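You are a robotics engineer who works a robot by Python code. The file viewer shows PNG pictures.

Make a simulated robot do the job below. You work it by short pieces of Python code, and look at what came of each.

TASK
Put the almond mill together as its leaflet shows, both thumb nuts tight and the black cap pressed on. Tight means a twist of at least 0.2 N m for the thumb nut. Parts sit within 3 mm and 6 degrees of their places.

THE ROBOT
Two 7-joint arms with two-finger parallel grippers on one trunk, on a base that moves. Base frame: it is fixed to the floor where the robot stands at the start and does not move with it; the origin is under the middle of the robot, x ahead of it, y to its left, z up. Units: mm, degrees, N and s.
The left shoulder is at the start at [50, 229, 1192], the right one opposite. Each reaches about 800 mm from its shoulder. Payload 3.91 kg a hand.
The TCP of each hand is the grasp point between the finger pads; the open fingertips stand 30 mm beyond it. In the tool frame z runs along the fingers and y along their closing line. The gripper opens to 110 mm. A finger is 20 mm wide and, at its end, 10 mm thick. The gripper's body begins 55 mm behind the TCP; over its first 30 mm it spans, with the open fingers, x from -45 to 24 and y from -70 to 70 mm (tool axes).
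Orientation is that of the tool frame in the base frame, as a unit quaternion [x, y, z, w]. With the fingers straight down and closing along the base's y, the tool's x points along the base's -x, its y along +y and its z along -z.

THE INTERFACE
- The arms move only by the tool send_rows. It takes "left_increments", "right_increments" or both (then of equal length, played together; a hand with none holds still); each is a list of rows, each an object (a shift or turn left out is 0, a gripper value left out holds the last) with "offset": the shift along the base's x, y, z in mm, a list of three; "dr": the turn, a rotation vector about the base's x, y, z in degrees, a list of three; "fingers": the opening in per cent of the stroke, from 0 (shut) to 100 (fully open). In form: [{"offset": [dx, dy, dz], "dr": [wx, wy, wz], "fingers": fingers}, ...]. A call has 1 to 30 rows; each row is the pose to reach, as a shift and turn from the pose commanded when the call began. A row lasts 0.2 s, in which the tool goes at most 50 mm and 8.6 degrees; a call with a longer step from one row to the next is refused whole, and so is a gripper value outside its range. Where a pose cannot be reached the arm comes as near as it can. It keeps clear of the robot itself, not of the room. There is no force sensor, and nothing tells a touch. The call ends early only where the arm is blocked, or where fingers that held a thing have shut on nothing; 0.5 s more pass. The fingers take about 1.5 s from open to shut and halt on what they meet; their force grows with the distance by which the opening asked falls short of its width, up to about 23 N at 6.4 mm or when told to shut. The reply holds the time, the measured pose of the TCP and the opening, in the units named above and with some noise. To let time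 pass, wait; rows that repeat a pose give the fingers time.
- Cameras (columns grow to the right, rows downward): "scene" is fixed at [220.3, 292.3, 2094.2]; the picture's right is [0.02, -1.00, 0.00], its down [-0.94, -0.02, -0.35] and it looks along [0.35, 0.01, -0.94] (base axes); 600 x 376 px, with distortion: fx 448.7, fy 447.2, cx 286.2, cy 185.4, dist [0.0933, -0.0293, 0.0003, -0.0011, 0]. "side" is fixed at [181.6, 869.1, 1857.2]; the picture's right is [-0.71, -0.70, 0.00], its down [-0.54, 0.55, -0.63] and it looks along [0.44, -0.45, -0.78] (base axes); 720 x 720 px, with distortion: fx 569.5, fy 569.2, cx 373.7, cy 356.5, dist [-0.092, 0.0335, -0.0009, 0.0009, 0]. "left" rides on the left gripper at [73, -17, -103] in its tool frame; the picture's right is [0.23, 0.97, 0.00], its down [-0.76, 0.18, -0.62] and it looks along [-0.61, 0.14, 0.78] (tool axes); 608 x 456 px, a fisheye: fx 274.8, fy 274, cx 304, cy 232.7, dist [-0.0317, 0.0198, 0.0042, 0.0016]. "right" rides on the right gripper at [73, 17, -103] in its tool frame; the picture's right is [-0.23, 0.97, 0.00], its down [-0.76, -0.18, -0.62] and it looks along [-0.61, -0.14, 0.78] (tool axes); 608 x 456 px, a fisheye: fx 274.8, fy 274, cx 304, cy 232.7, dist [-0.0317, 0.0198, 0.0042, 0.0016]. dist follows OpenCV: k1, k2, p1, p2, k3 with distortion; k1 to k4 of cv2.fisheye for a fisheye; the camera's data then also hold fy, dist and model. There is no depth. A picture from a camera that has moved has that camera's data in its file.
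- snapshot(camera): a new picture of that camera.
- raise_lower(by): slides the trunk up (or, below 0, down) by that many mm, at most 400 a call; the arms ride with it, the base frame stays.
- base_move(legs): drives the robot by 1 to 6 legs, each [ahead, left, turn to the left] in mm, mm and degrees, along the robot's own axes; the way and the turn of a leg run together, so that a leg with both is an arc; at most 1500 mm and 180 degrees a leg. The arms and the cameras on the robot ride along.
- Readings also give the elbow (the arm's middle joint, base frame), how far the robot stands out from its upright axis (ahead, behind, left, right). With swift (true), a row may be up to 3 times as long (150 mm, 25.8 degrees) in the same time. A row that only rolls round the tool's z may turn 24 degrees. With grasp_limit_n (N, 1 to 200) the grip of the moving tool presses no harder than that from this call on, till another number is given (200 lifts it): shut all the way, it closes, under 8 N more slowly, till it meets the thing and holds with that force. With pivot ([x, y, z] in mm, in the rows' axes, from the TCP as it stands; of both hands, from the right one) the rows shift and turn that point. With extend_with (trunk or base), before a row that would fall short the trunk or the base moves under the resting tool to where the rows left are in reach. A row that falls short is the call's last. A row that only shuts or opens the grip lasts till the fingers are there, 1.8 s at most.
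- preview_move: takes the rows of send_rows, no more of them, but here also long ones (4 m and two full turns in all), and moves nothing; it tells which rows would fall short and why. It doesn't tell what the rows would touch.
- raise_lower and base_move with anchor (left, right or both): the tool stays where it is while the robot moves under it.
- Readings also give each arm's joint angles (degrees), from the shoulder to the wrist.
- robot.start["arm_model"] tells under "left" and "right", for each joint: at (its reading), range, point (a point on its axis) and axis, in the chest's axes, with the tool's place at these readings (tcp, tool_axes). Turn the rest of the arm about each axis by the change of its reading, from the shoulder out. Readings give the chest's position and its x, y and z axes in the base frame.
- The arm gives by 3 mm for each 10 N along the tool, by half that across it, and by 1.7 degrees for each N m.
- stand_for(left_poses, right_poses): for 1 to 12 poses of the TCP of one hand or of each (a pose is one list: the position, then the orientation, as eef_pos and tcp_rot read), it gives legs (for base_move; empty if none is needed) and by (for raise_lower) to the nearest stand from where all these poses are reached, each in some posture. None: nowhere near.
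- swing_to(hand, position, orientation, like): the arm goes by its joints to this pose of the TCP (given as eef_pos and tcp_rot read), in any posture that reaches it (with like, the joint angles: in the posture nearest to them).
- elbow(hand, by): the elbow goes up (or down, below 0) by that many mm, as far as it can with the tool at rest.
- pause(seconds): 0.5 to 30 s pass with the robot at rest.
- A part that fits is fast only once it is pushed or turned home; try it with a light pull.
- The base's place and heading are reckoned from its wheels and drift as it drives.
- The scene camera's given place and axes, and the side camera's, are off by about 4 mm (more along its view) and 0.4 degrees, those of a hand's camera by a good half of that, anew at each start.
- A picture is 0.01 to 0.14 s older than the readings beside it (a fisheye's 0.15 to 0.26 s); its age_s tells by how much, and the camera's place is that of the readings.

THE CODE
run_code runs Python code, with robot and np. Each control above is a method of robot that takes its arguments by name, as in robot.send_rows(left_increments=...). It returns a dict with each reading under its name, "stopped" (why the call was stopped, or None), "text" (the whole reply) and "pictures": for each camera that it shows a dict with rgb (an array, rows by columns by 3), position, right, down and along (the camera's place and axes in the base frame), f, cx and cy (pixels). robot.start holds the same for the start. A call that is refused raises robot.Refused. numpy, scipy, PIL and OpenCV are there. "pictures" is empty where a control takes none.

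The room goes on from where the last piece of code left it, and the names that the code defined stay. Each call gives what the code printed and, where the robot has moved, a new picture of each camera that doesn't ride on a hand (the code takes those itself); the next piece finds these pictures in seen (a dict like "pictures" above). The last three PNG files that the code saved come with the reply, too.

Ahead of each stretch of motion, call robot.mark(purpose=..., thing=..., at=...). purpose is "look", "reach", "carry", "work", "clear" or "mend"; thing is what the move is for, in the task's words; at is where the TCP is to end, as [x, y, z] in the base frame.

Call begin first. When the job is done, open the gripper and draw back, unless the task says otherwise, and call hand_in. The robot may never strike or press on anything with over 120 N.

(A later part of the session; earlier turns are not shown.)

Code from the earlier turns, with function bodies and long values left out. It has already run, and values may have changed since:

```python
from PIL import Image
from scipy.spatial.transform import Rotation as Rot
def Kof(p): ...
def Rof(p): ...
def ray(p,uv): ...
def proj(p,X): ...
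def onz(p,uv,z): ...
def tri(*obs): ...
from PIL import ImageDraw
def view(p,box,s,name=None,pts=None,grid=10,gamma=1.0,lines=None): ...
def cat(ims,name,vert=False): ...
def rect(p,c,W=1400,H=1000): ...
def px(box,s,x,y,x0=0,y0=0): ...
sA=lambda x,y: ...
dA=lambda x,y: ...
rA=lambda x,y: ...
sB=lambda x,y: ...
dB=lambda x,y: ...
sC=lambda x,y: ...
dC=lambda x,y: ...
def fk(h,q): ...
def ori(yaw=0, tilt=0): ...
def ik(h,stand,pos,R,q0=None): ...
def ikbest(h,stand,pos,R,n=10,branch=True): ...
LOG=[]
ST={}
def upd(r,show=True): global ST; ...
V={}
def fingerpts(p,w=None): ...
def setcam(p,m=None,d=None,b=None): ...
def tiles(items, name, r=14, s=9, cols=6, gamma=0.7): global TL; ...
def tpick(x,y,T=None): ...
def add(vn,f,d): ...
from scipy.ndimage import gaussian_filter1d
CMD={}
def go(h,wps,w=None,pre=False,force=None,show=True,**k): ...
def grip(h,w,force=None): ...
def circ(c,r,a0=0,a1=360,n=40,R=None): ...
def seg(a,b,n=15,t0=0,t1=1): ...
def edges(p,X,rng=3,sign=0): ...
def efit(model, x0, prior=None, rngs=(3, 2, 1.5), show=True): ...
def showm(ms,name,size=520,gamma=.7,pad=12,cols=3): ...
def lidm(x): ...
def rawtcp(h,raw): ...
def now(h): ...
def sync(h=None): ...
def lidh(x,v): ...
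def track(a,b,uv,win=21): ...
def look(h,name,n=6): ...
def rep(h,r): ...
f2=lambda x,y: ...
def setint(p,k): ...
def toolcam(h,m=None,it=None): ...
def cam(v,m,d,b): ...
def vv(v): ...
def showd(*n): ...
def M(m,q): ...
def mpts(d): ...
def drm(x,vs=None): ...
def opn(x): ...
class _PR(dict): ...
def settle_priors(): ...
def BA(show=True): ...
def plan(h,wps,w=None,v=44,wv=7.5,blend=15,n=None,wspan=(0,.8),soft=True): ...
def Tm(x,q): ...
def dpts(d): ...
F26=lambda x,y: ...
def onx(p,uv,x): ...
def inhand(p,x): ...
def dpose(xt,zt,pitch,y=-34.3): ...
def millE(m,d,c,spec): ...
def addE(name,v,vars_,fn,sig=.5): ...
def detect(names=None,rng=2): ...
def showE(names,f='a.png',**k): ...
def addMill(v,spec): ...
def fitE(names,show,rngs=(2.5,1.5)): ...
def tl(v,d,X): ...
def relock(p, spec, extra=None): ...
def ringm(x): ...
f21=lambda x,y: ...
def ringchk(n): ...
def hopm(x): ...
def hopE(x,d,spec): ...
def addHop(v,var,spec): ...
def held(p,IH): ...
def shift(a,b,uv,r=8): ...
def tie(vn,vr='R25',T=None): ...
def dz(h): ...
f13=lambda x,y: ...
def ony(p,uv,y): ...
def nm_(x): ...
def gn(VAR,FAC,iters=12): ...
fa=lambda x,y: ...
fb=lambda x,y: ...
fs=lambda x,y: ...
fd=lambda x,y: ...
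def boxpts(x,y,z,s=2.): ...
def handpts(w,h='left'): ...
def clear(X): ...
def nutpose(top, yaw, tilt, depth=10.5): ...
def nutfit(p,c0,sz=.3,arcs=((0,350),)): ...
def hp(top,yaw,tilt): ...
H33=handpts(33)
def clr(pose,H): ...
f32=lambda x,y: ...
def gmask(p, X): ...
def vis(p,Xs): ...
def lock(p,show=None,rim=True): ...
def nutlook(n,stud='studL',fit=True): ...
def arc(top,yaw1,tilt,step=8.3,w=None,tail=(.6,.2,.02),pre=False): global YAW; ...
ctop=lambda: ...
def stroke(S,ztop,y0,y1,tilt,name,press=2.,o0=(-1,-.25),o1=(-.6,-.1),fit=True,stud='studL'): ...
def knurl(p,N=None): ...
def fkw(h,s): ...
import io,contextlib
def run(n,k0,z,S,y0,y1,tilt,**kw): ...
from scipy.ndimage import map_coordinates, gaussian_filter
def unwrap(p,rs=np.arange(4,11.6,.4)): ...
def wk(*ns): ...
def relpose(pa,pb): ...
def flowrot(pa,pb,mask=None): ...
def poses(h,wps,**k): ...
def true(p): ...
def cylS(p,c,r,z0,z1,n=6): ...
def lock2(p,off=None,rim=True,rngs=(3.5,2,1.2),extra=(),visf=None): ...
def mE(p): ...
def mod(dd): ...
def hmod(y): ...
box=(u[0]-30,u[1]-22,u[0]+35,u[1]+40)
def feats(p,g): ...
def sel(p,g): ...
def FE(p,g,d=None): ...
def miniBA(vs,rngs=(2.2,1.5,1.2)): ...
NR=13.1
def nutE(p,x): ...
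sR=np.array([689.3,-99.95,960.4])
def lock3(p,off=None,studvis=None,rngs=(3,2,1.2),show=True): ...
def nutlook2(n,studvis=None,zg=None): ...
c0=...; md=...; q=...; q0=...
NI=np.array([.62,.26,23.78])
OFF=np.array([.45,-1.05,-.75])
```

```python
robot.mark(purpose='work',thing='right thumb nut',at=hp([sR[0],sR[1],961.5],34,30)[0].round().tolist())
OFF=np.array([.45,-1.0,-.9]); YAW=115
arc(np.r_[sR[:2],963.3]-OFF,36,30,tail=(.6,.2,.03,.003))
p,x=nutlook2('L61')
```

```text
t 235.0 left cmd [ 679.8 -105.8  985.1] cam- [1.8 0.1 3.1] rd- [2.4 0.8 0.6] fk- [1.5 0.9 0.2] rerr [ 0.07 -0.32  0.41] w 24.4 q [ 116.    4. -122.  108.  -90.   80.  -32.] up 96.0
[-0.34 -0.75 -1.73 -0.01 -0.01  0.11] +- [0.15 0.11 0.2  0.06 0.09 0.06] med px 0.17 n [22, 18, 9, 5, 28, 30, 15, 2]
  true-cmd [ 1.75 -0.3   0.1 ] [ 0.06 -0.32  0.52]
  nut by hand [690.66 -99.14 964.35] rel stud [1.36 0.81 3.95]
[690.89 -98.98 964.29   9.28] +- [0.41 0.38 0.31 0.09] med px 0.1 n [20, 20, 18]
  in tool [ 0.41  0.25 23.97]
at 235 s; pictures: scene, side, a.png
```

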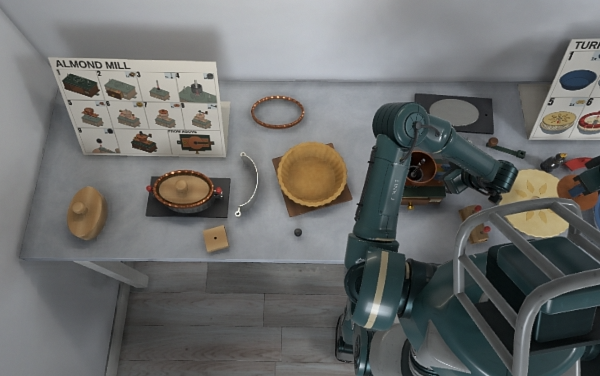

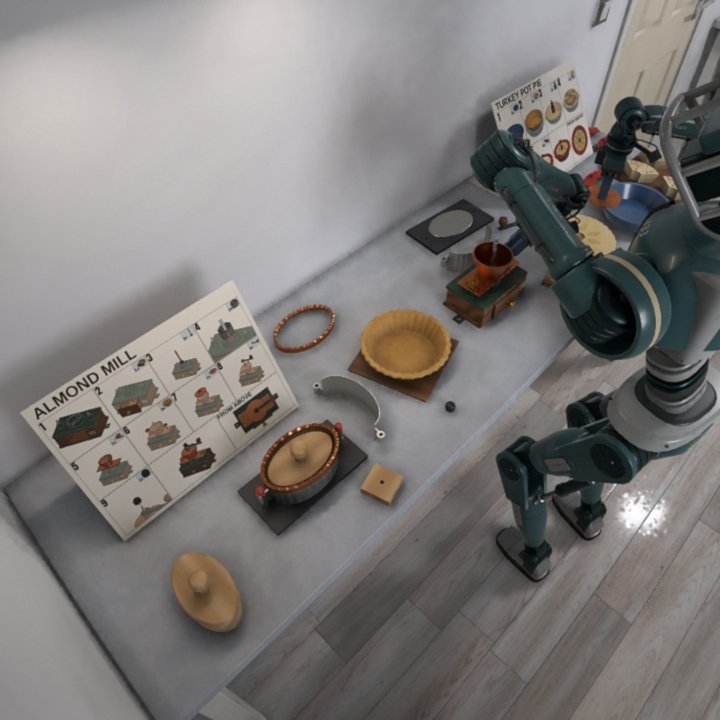

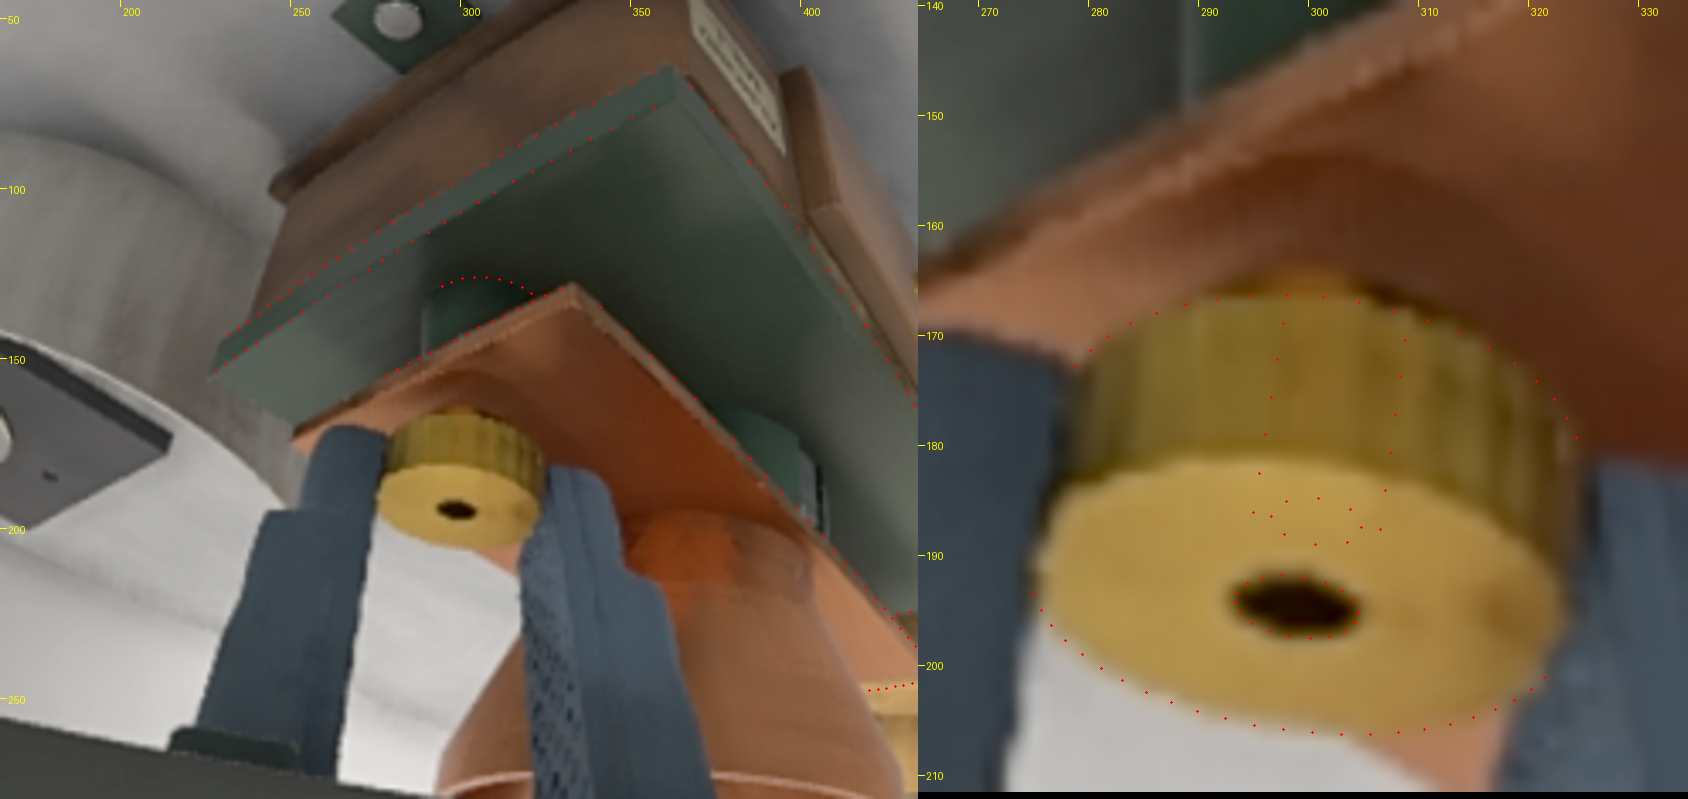

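```python
NR=12.95; NI=np.array([.9,.08,24.25])
def nutB(p,zg):
    x=efit(lambda x:nutE(p,x),np.r_[sR[0],sR[1],zg,9.2],[.3,.3,3,.1],rngs=(3.5,2,1.5),show=False)
    az=np.degrees(np.arctan2(*(p['position']-x[:3])[1::-1])); a=np.arange(az-52.5,az+52.5,.5); g=p['rgb'].astype(float)[...,:2].sum(2); I=0
    for dz_ in np.arange(2,7.6,.5):
        u=proj(p,np.c_[x[0]+NR*np.cos(np.radians(a)),x[1]+NR*np.sin(np.radians(a)),0*a+x[2]-dz_]); I=I+map_coordinates(g,[u[:,1],u[:,0]],order=1)
    I=np.log(I); I-=gaussian_filter1d(I,14); f=np.mean(I*np.hanning(len(I))*np.exp(-24j*np.radians(a)))
    return x,round(float(abs(f))*1000,1),round(float(-np.degrees(np.angle(f))/24%15),1)
def lookB(n,zg):
    p=lock3(look('left',n,8),show=False); x,amp,ph=nutB(p,zg); t,R=true(p); p['x']=x
    print(n,'nut',x[:3].round(2),'hand-nut',(t+R.apply(NI)-x[:3]).round(2),'off',p['off'].round(2),'rerr',p['rerr'].round(2),'knurl',amp,ph,'w',p['w'],'t',ST['clock']); return p
def quiet(f,*a,**k):
    buf=io.StringIO()
    with contextlib.redirect_stdout(buf): r=f(*a,**k)
    assert '!!' not in buf.getvalue(),buf.getvalue()
    return r
def stroke2(n,z,y0,y1,O0,O1,press=1.3):
    quiet(grip,'left',32); quiet(arc,np.r_[sR[:2],z]-O0,y0,30,tail=(.5,)); quiet(grip,'left',0); a=lookB(n+'a',z)
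    quiet(arc,np.r_[sR[:2],z-press]-O1,y1,30,tail=(.6,.2,.03,.003)); b=lookB(n+'b',z)
    cat([view(v,(215,110,395,260),5,gamma=.7,pts=np.vstack(v['Xs']+[e[1] for e in nutE(v,v['x'])]),grid=50) for v in(a,b)],'a.png'); return a,b
O0=np.array([.3,-.5,-.6]); O1=np.array([1.2,-.6,-.6])
a,b=stroke2('L62',965,142,36,O0,O1)
```

```text
L62a nut [689.32 -99.8  964.73] hand-nut [ 1.1  -0.85 -0.89] off [ 1.35 -1.29 -1.76] rerr [ 0.32 -0.27  0.22] knurl 3.5 5.5 w 25.1 t 239.4
L62b nut [ 689.55 -100.11  965.08] hand-nut [-1.06 -0.76 -1.12] off [ 0.28 -1.49 -0.37] rerr [-0.16 -0.33  0.16] knurl 6.6 11.2 w 25.1 t 242.9
at 243 s; pictures: scene, side, a.png
```

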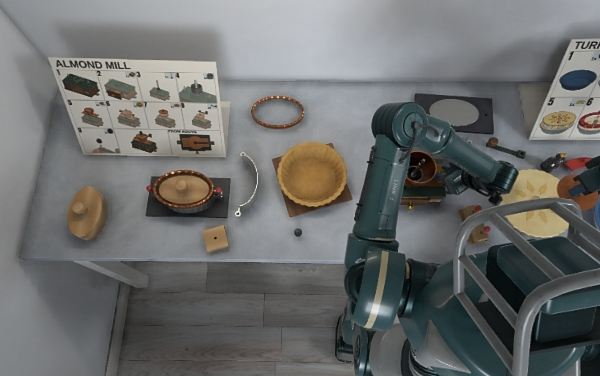

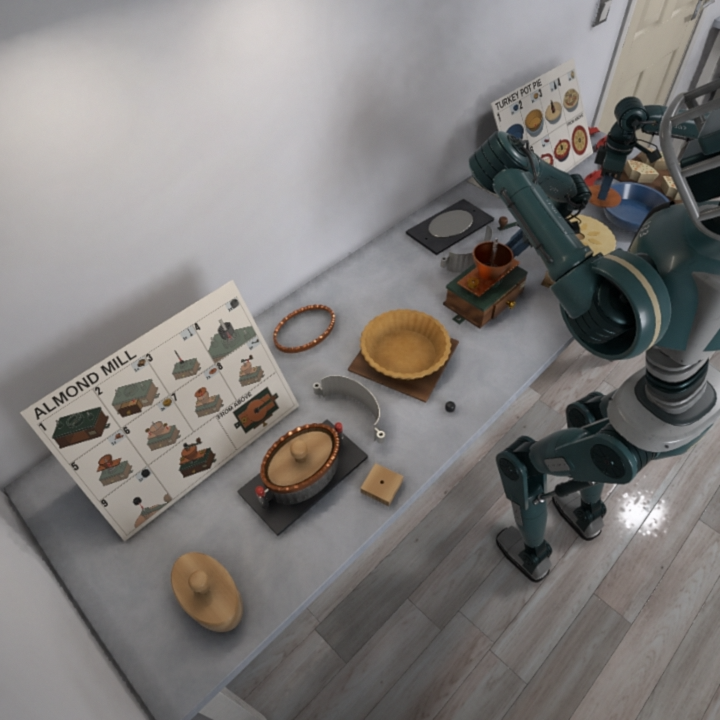

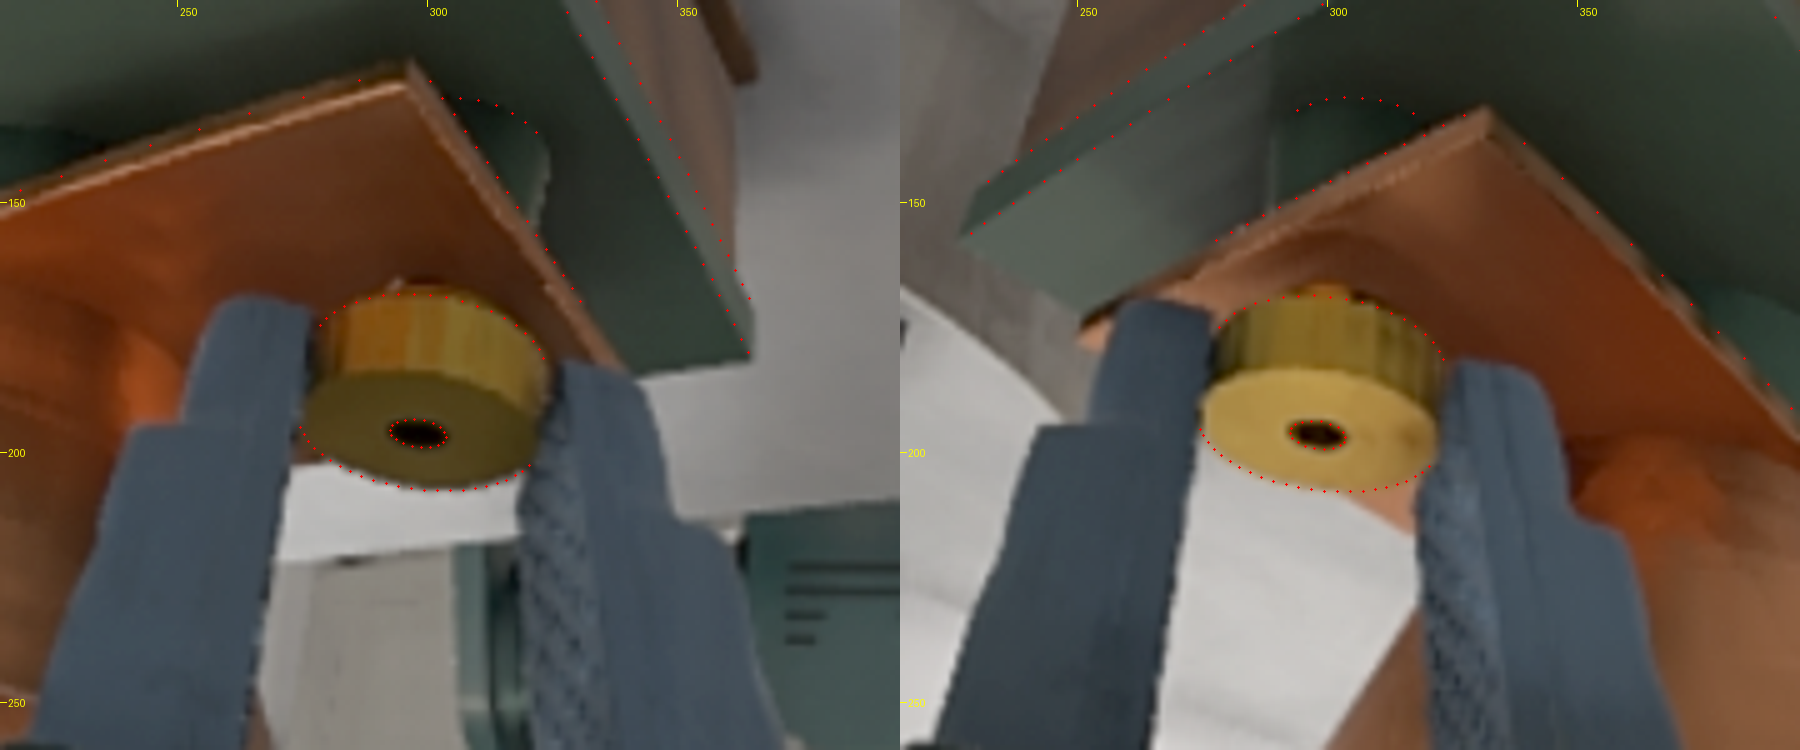

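```python
print(nutB(V['L60'],965),nutB(V['L61'],965))
O0=np.array([1.2,-1.2,-1.5]); O1=np.array([1.0,-.9,-.9]); zz=964.8
for k in (63,64,65):
    a,b=stroke2('L%d'%k,zz,145,34,O0,O1); zz-=.31
```

```text
(array([689.477, -99.749, 965.14 ,   9.22 ]), 7.2, 9.4) (array([ 689.679, -100.11 ,  965.226,    9.153]), 9.0, 12.3)
L63a nut [689.26 -99.8  964.3 ] hand-nut [-0.23  0.15  0.3 ] off [ 0.85 -1.01 -1.71] rerr [ 0.33 -0.21  0.03] knurl 0.6 7.3 w 24.4 t 248.6
L63b nut [ 689.57 -100.05  964.51] hand-nut [ 0.48  0.39 -0.02] off [ 1.55 -0.54  0.03] rerr [-0.14 -0.51 -0.09] knurl 9.8 5.2 w 24.6 t 252.3
L64a nut [689.22 -99.8  963.96] hand-nut [-0.03  0.09  0.57] off [ 1.06 -0.89 -1.43] rerr [-0.12 -0.14  0.11] knurl 2.2 5.2 w 24.8 t 257.1
L64b nut [ 689.62 -100.1   964.37] hand-nut [0.08 0.16 0.25] off [ 1.09 -0.72  0.45] rerr [-0.38 -0.78 -0.14] knurl 11.0 12.9 w 24.7 t 260.8
L65a nut [689.27 -99.93 963.8 ] hand-nut [-0.33  0.26  0.04] off [ 0.73 -1.04 -1.83] rerr [ 0.32 -0.29  0.  ] knurl 1.7 7.2 w 25.1 t 265.3
L65b nut [ 689.44 -100.14  964.18] hand-nut [ 0.53  0.39 -0.27] off [ 1.46 -0.59  0.07] rerr [-0.33 -0.57  0.05] knurl 13.2 7.3 w 25.1 t 269.0
at 269 s; pictures: scene, side, a.png
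```

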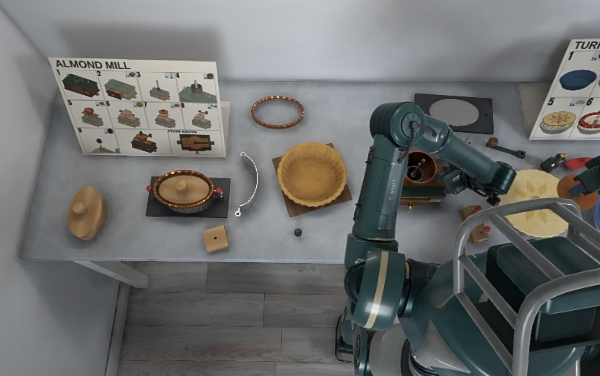

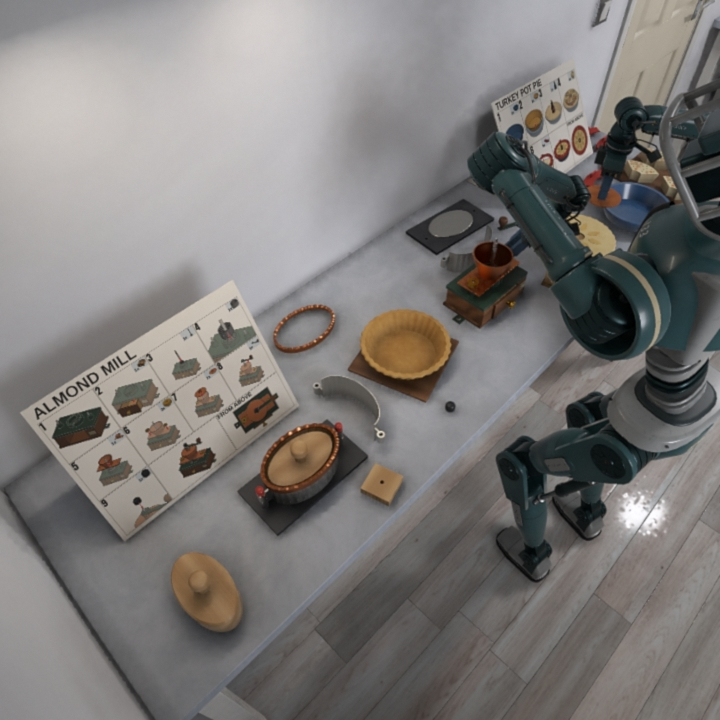

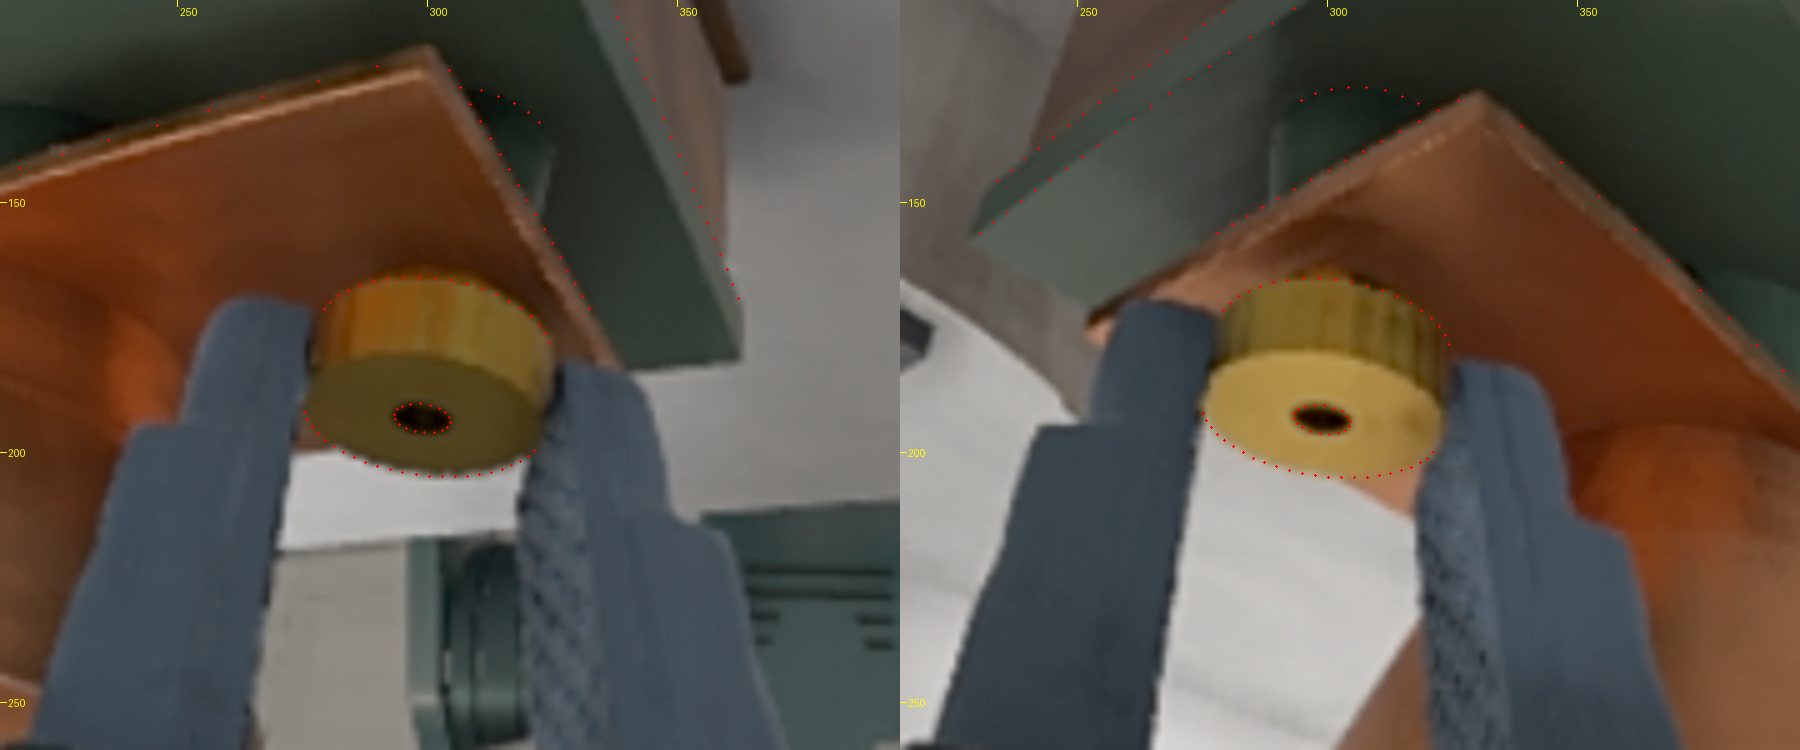

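```python
ph0=7.3; O1=np.array([1.2,-.8,-.8]); k=66
while k<76:
    a,b=stroke2('L%d'%k,zz,146.5,34,O0,O1,press=1.0); zz-=.31; k+=1
    ph=nutB(b,zz)[2]; dph=(ph-ph0)%15; ph0=ph; print('   dphase',round(dph,1))
    if (abs(dph-7.5)>3.5 and k>72) or b['rerr'][2]>.45 or abs(b['x'][2]-zz)>1.3: break
```

```text
L66a nut [689.26 -99.86 963.26] hand-nut [-0.06 -0.02  0.2 ] off [ 0.95 -1.14 -1.85] rerr [ 0.09 -0.44  0.11] knurl 1.0 6.2 w 24.8 t 273.5
L66b nut [ 689.39 -100.15  963.93] hand-nut [-0.18 -0.12 -0.21] off [ 0.87 -1.06 -0.04] rerr [-0.07 -0.58 -0.19] knurl 12.8 4.0 w 24.3 t 277.2
   dphase 11.7
L67a nut [689.14 -99.84 962.95] hand-nut [ 0.03 -0.01  0.38] off [ 0.93 -1.03 -1.65] rerr [ 0.   -0.51  0.45] knurl 3.1 1.1 w 24.5 t 282.0
L67b nut [ 689.49 -100.17  963.54] hand-nut [0.18 0.17 0.06] off [ 1.38 -0.73  0.2 ] rerr [-0.31 -0.48 -0.07] knurl 16.3 8.4 w 24.5 t 285.9
   dphase 4.4
L68a nut [689.24 -99.82 962.74] hand-nut [-0.15  0.06  0.21] off [ 0.93 -0.96 -1.76] rerr [-0.03 -0.24  0.2 ] knurl 0.8 4.2 w 24.4 t 290.4
L68b nut [ 689.4  -100.32  963.38] hand-nut [ 0.11  0.2  -0.08] off [ 1.26 -0.94  0.2 ] rerr [-0.16 -0.45  0.16] knurl 12.6 11.8 w 24.3 t 294.1
   dphase 3.3
L69a nut [689.18 -99.84 962.47] hand-nut [ 0.33 -0.21  0.8 ] off [ 1.39 -1.33 -1.17] rerr [ 0.2  -0.15  0.26] knurl 2.2 5.4 w 24.8 t 298.7
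L69b nut [ 689.46 -100.25  963.08] hand-nut [-0.03  0.06  0.35] off [ 1.09 -0.95  0.61] rerr [-0.3  -0.69  0.16] knurl 14.9 3.6 w 24.6 t 302.4
   dphase 7.0
L70a nut [689.36 -99.91 962.31] hand-nut [ 0.15 -0.1   0.14] off [ 1.36 -1.3  -1.67] rerr [ 0.18 -0.18  0.19] knurl 0.4 13.9 w 25.0 t 307.0
L70b nut [ 689.49 -100.2   962.77] hand-nut [ 0.02  0.05 -0.31] off [ 1.24 -0.97 -0.04] rerr [-0.08 -0.46 -0.  ] knurl 16.2 12.9 w 24.9 t 310.7
   dphase 9.3
L71a nut [689.26 -99.85 961.86] hand-nut [-0.05  0.04  0.38] off [ 1.1  -0.98 -1.57] rerr [-0.06 -0.1   0.34] knurl 0.9 7.0 w 24.5 t 315.3
L71b nut [ 689.45 -100.21  962.39] hand-nut [0.35 0.27 0.02] off [ 1.5  -0.72  0.22] rerr [-0.16 -0.53  0.01] knurl 19.2 5.4 w 24.4 t 319.0
   dphase 7.4
L72a nut [689.32 -99.84 961.59] hand-nut [ 0.04 -0.08  0.2 ] off [ 1.21 -1.21 -1.71] rerr [ 0.25 -0.2   0.32] knurl 2.3 5.0 w 24.8 t 323.7
L72b nut [ 689.42 -100.27  962.2 ] hand-nut [0.12 0.17 0.06] off [ 1.26 -0.82  0.4 ] rerr [-0.36 -0.5   0.05] knurl 17.9 11.0 w 24.5 t 327.4
   dphase 5.6
L73a nut [689.35 -99.8  960.89] hand-nut [-0.28  0.11  0.62] off [ 0.87 -0.93 -1.65] rerr [ 0.07 -0.33  0.24] knurl 1.6 4.2 w 24.7 t 331.9
L73b nut [ 689.42 -100.26  961.79] hand-nut [0.2  0.2  0.41] off [ 1.33 -0.87  0.63] rerr [-0.1  -0.53  0.01] knurl 19.1 2.8 w 24.7 t 335.6
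   dphase 6.7
L74a nut [689.36 -99.6  959.71] hand-nut [-0.71  0.3   0.49] off [ 0.54 -0.8  -2.76] rerr [ 0.68 -0.03  0.04] knurl 2.4 2.1 w 25.0 t 340.2
L74b nut [ 689.43 -100.18  961.8 ] hand-nut [-0.62 -0.47 -0.89] off [ 0.62 -1.41 -0.29] rerr [-0.41 -0.36  0.39] knurl 18.9 11.0 w 24.7 t 343.9
   dphase 8.3
L75a nut [689.37 -99.66 959.48] hand-nut [-0.74  0.39  0.32] off [ 0.46 -0.72 -2.81] rerr [ 0.56 -0.18  0.08] knurl 1.2 3.0 w 25.1 t 348.4
L75b nut [ 689.44 -100.17  961.61] hand-nut [-1.25 -0.84 -0.79] off [-0.04 -1.72 -0.08] rerr [-0.4  -0.37  0.08] knurl 19.6 10.3 w 24.6 t 352.1
   dphase 14.4
at 352 s; pictures: scene, side, a.png
```

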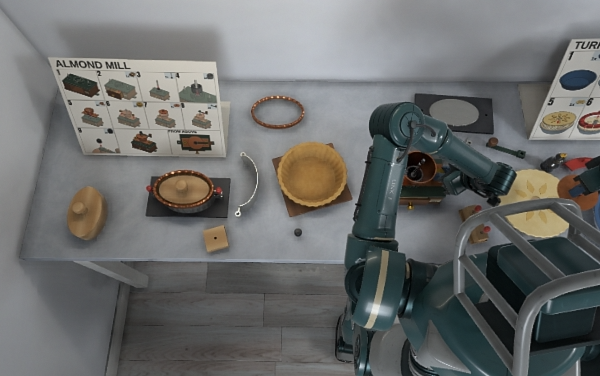

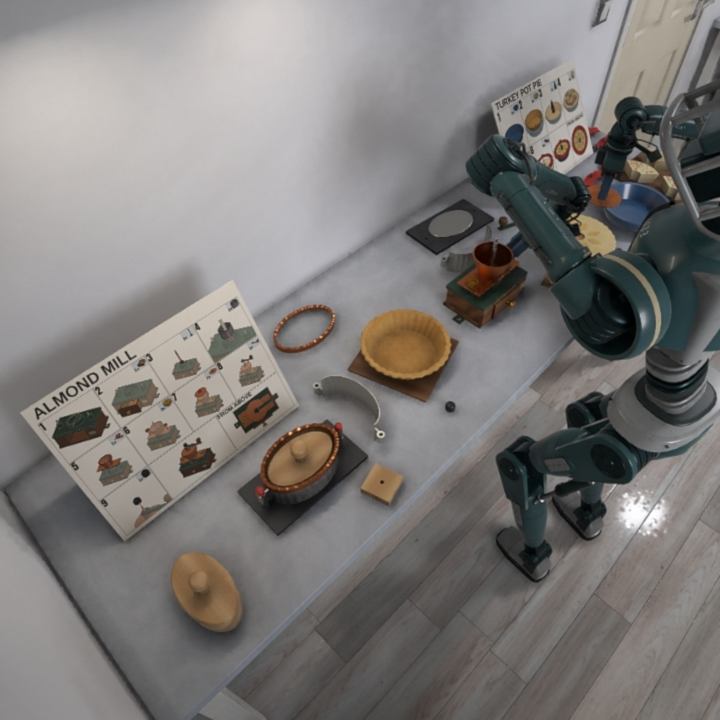

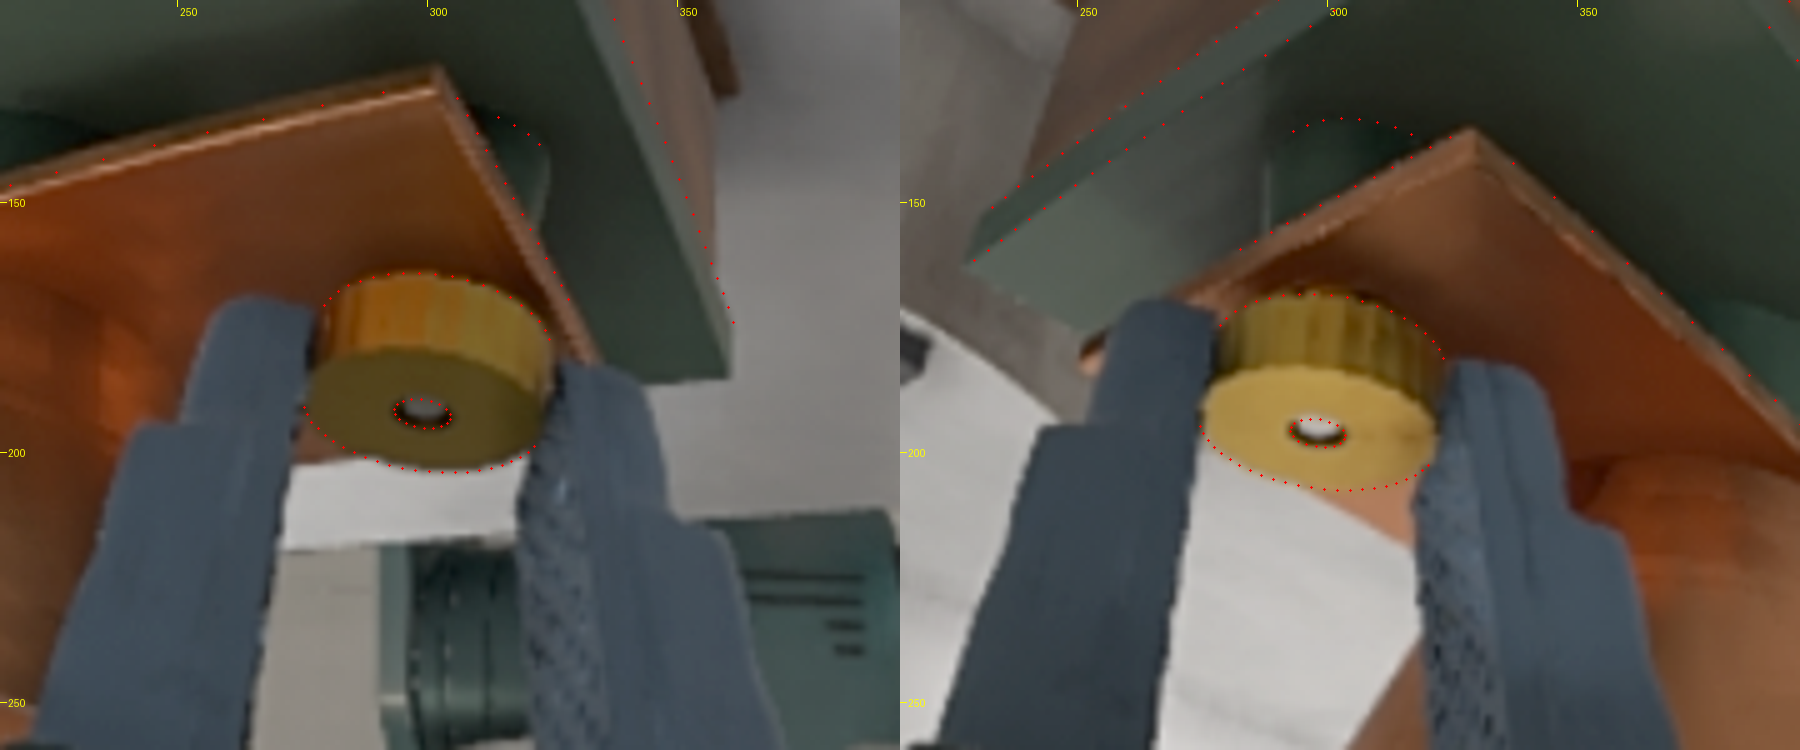

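```python
pa=look('left','L76a',16); lock3(pa,off=b['off'])
robot.mark(purpose='clear',thing='right thumb nut',at=[660,-150,1060])
grip('left',32)
pb=look('left','L76b',16); lock3(pb,off=np.array([.8,-1,-.8]))
relpose(pa,pb); print(pa['st']['left_joint angles'],pb['st']['left_joint angles'])
print('readings',(Rot.from_quat(pb['st']['left_tcp_rot'])*Rot.from_quat(pa['st']['left_tcp_rot']).inv()).as_rotvec(degrees=True).round(2),(pb['R']*pa['R'].inv()).as_rotvec(degrees=True).round(2))
print(nutB(pa,961.6),nutB(pb,961.6))
q=look('right','R76',16)
cat([view(V['R58'],(470,190,608,320),6,gamma=.7),view(q,(470,190,608,320),6,gamma=.7)],'b.png')
u,v=flowrot(pa,pb)
im=Image.fromarray(np.clip(pb['rgb'],0,255).astype(np.uint8)).resize((1216,912)); d=ImageDraw.Draw(im)
for a_,b_ in zip(u,v): d.line([*(a_*2),*(a_*2+(b_-a_)*20)],fill='red'); d.ellipse([*(a_*2-2),*(a_*2+2)],fill='yellow')
im.save('a.png')
```

```text
[-0.19 -0.46 -1.38  0.05 -0.01  0.13] +- [0.15 0.11 0.2  0.06 0.09 0.05] med px 0.19 n [23, 23, 18, 9, 3, 28, 30, 13, 5]
  true-cmd [-0.1  -1.73 -0.03] [-0.4  -0.4   0.06]
t 352.9 left cmd [ 678.7 -105.6  982.3] cam- [-0.9 -0.8  1.3] rd- [-0.1  0.4 -0.7] fk- [ 0.8 -0.4  0.3] rerr [ 0.23 -0.39 -0.27] w 32.3 q [ 114.    5. -120.  110.  -93.   81.  -33.] up 96.0
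[ 3.07  0.4  -1.62 -0.17  0.17  0.21] +- [0.21 0.13 0.27 0.07 0.15 0.06] med px 0.19 n [28, 18, 2, 9, 0, 27, 29, 12, 0]
  true-cmd [ 2.54  0.19 -1.36] [ 0.06 -0.22 -0.05]
dt [ 2.64  1.92 -1.33] dr [ 0.462  0.18  -0.112]
[114.2, 5.0, -120.1, 109.9, -93.2, 81.2, -33.2] [114.1, 4.8, -120.3, 109.9, -93.2, 81.4, -33.3]
readings [ 0.47  0.17 -0.13] [ 0.68 -0.01 -0.2 ]
(array([ 689.424, -100.151,  961.637,    9.167]), 19.6, 10.4) (array([ 692.53 , -100.621,  961.8  ,    8.978]), 15.2, 10.5)
at 353 s; pictures: scene, side, b.png, a.png
```

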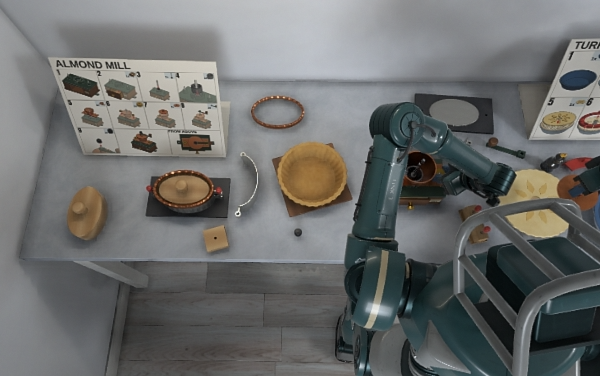

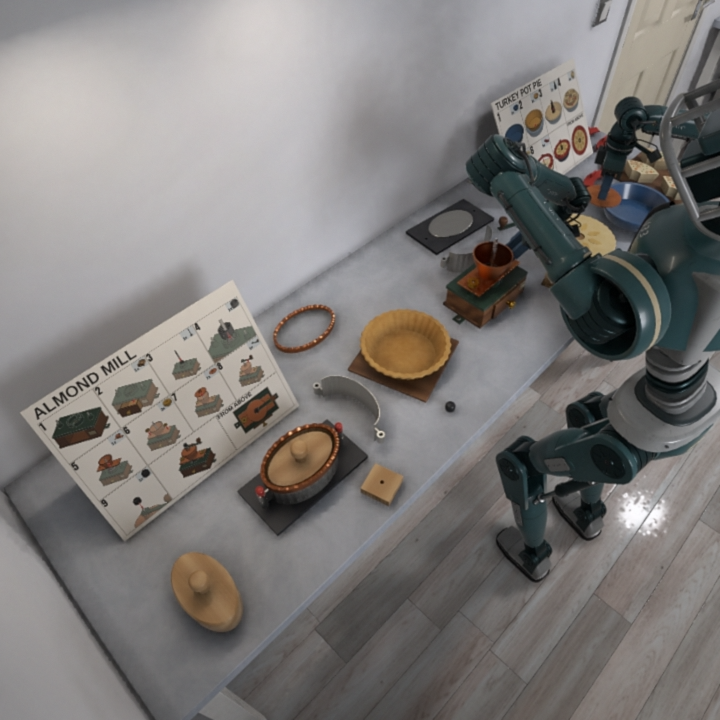

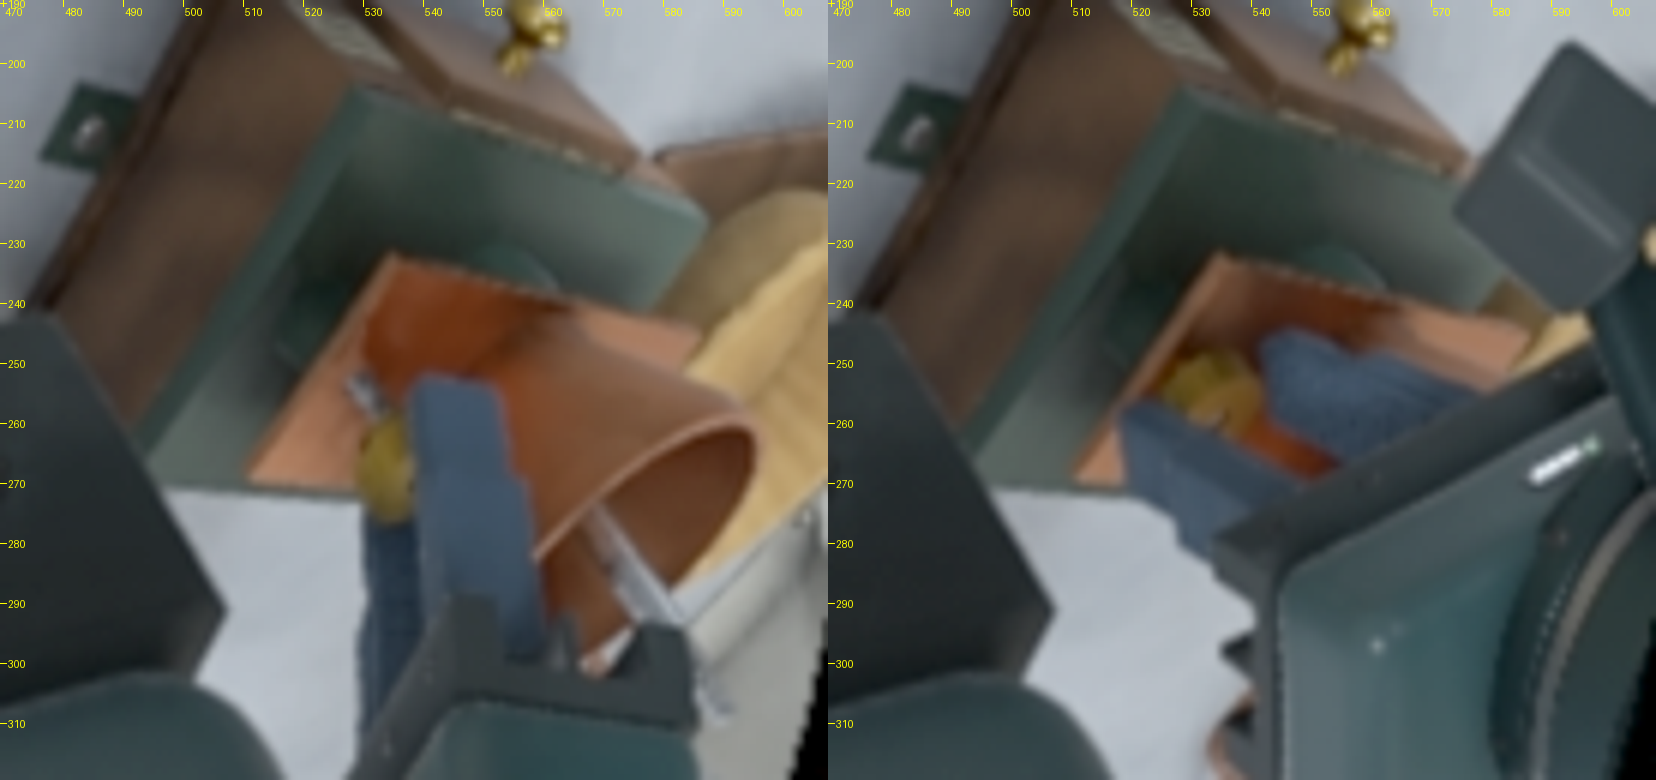

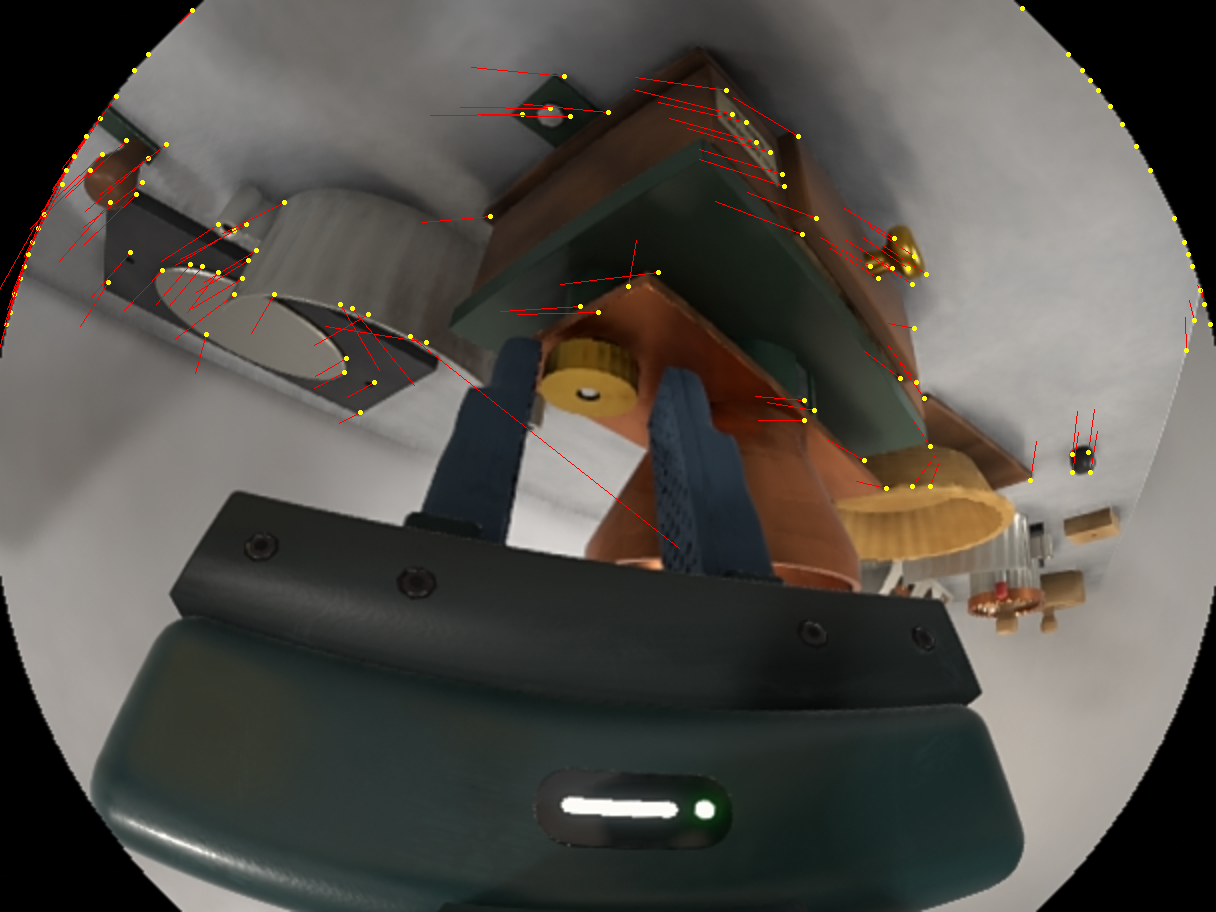

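```python
lock3(pb,off=np.array([-.4,0,-.3]),rngs=(3,2,1.5,1.2)); relpose(pa,pb); print(nutB(pb,961.6))
print('joint noise',np.array([s['right_joint angles'] for s in LOG[-40:]]).std(0).round(3))
def dq(pa,pb):
    qa=np.array(pa['st']['left_joint angles']); qb=np.array(pb['st']['left_joint angles']); C=np.array(pa['st']['chest axes']).T
    ta,Ra=true(pa); tb,Rb=true(pb); y=np.r_[C.T@(tb-ta),C.T@(Rb*Ra.inv()).as_rotvec(degrees=True)]; a0,b0,_=fk('left',qa); J=[]
    for i in range(7):
        a1,b1,_=fk('left',qa+np.eye(7)[i]*.01); J.append(np.r_[a1-a0,Rot.from_matrix(b1@b0.T).as_rotvec(degrees=True)]/.01)
    J=np.array(J).T; W=np.r_[[1/.2]*3,[1/.07]*3]
    s=np.linalg.lstsq(np.vstack([J*W[:,None],np.eye(7)/.08]),np.r_[y*W,(qb-qa)/.08],rcond=None)[0]; print(s.round(2),(qb-qa).round(2)); return s,J,C
sA=dq(V['L51a'],V['L51b']); sB=dq(pa,pb)
for n in('L70b','L71b','L72b','L73b','L74b','L75b','L76b'): print(n,V[n]['st']['left_joint angles'],V[n]['w'])
p0,R0c=CMD['left']; CAP=np.array([540.5,278.5,866.])
for yw in(-22,20,60):
    wps=[(p0+np.array([-.3,-.55,.78])*60,None),((625,-90,1095),ori(34,20)),((590,170,1070),ori((34+2*yw)/3,3)),((540.5,278.5,945),ori(yw,0))]
    print(yw,min(clr(ps,H33) for ps in poses('left',wps)[1:])); go('left',wps+[((540.5,278.5,894),None)],w=42,wspan=(.3,.8),pre=True)
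```

```text
[-0.85  0.29 -1.42 -0.18  0.03  0.02] +- [0.15 0.11 0.21 0.07 0.09 0.05] med px 0.19 n [28, 24, 22, 9, 0, 26, 30, 13, 1]
  true-cmd [-1.38  0.07 -1.15] [ 0.05 -0.35 -0.25]
dt [-1.27  1.8  -1.13] dr [ 0.454  0.044 -0.307]
(array([ 689.393, -100.262,  961.68 ,    9.163]), 14.8, 9.9)
joint noise [0.055 0.    0.03  0.042 0.058 0.058 0.   ]
[-0.2  -0.24 -0.   -0.31 -0.11  0.24 -0.51] [-0.2 -0.2  0.  -0.2 -0.1  0.3 -0.6]
[-0.06 -0.14 -0.19  0.19  0.02  0.21 -0.12] [-0.1 -0.2 -0.2  0.   0.   0.2 -0.1]
L70b [114.5, 5.0, -120.4, 109.9, -93.0, 81.1, -33.5] 24.9
L71b [114.6, 4.8, -120.6, 109.8, -92.9, 80.9, -33.6] 24.4
L72b [114.5, 5.1, -120.4, 110.0, -93.1, 80.9, -33.6] 24.5
L73b [114.6, 4.8, -120.5, 109.9, -93.1, 81.0, -33.6] 24.7
L74b [114.0, 5.1, -120.0, 109.8, -93.2, 81.6, -33.1] 24.7
L75b [114.2, 5.0, -120.1, 109.9, -93.2, 81.2, -33.2] 24.6
L76b [114.1, 4.8, -120.3, 109.9, -93.2, 81.4, -33.3] 32.3
-22 21.4
left hand would fall short: row 11, 12, 13, 14, 15, 16, 17, 18, 19 (row 11: joint 4 at its end (1 is at the shoulder); short by 39.0 mm and 5.0 degrees; another posture of the arm reaches the last pose; with extend_with the robot looks for a place from which the rows are in reach)
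20 21.4
left hand would fall short: row 11, 12, 13, 14, 15, 16, 17, 18, 19 (row 11: joint 4 at its end (1 is at the shoulder); short by 38.0 mm and 2.0 degrees; another posture of the arm reaches the last pose; with extend_with the robot looks for a place from which the rows are in reach)
60 21.4
left hand would fall short: row 11, 12, 13, 14, 15, 16, 17, 18, 19 (row 11: joint 4 at its end (1 is at the shoulder); short by 20.0 mm and 1.0 degrees; another posture of the arm reaches the last pose; with extend_with the robot looks for a place from which the rows are in reach)
at 353 s; pictures: scene, side
```

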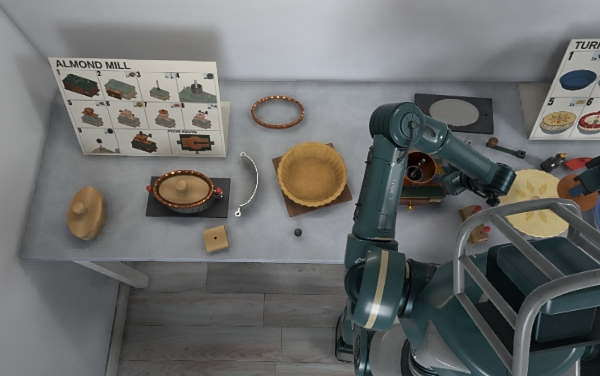

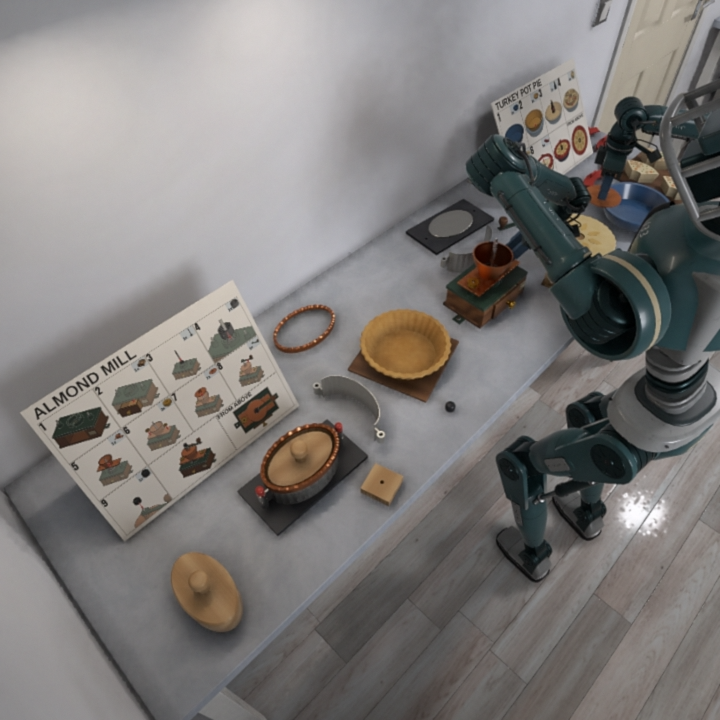

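```python
robot.mark(purpose='work',thing='right thumb nut',at=hp([sR[0],sR[1],961.5],34,30)[0].round().tolist())
a,b=stroke2('L77',961.3,71.5,34,np.array([-.5,-.4,-1.2]),np.array([-1.2,0,-1.15]),press=0)
robot.mark(purpose='clear',thing='right thumb nut',at=[660,-150,1060])
grip('left',32)
pb=look('left','L78',16); lock3(pb,off=b['off'],rngs=(3,2,1.5,1.2)); relpose(b,pb); dq(b,pb); print(nutB(pb,961.6))
print('readings',(Rot.from_quat(pb['st']['left_tcp_rot'])*Rot.from_quat(b['st']['left_tcp_rot']).inv()).as_rotvec(degrees=True).round(2),(pb['R']*b['R'].inv()).as_rotvec(degrees=True).round(2))
```

```text
L77a nut [ 689.53 -100.03  961.53] hand-nut [-0.16 -0.45  0.04] off [-0.54 -0.95 -0.96] rerr [ 0.06 -0.23 -0.08] knurl 7.8 9.4 w 24.8 t 355.8
L77b nut [ 692.07 -100.33  961.56] hand-nut [-0.13 -0.09 -0.52] off [ 1.55 -0.62 -1.41] rerr [0.14 0.09 0.64] knurl 18.4 9.5 w 24.5 t 357.7
t 358.5 left cmd [ 681.1 -106.4  983.9] cam- [ 0.  -1.7  1.4] rd- [-0.  -1.3 -0.7] fk- [-0.8 -0.6  0.7] rerr [-0.43  0.08 -0.16] w 32.5 q [ 114.    5. -120.  109.  -93.   82.  -34.] up 96.0
[ 0.01 -0.07 -1.18  0.07 -0.03 -0.04] +- [0.15 0.11 0.21 0.06 0.09 0.05] med px 0.2 n [23, 26, 22, 9, 3, 25, 3, 30, 15, 0]
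  true-cmd [-0.01 -1.61 -0.83] [-0.36  0.05 -0.21]
dt [-1.56 -0.99  0.58] dr [-0.503 -0.046 -0.841]
[ 0.09  0.21  0.2   0.54 -0.44 -0.4  -0.17] [ 0.1  0.3  0.1  0.3 -0.5 -0.4 -0.2]
(array([ 689.449, -100.388,  961.803,    9.181]), 18.6, 9.4)
readings [-0.54  0.01 -0.75] [-0.6  -0.14 -0.61]
at 358 s; pictures: scene, side, a.png
```

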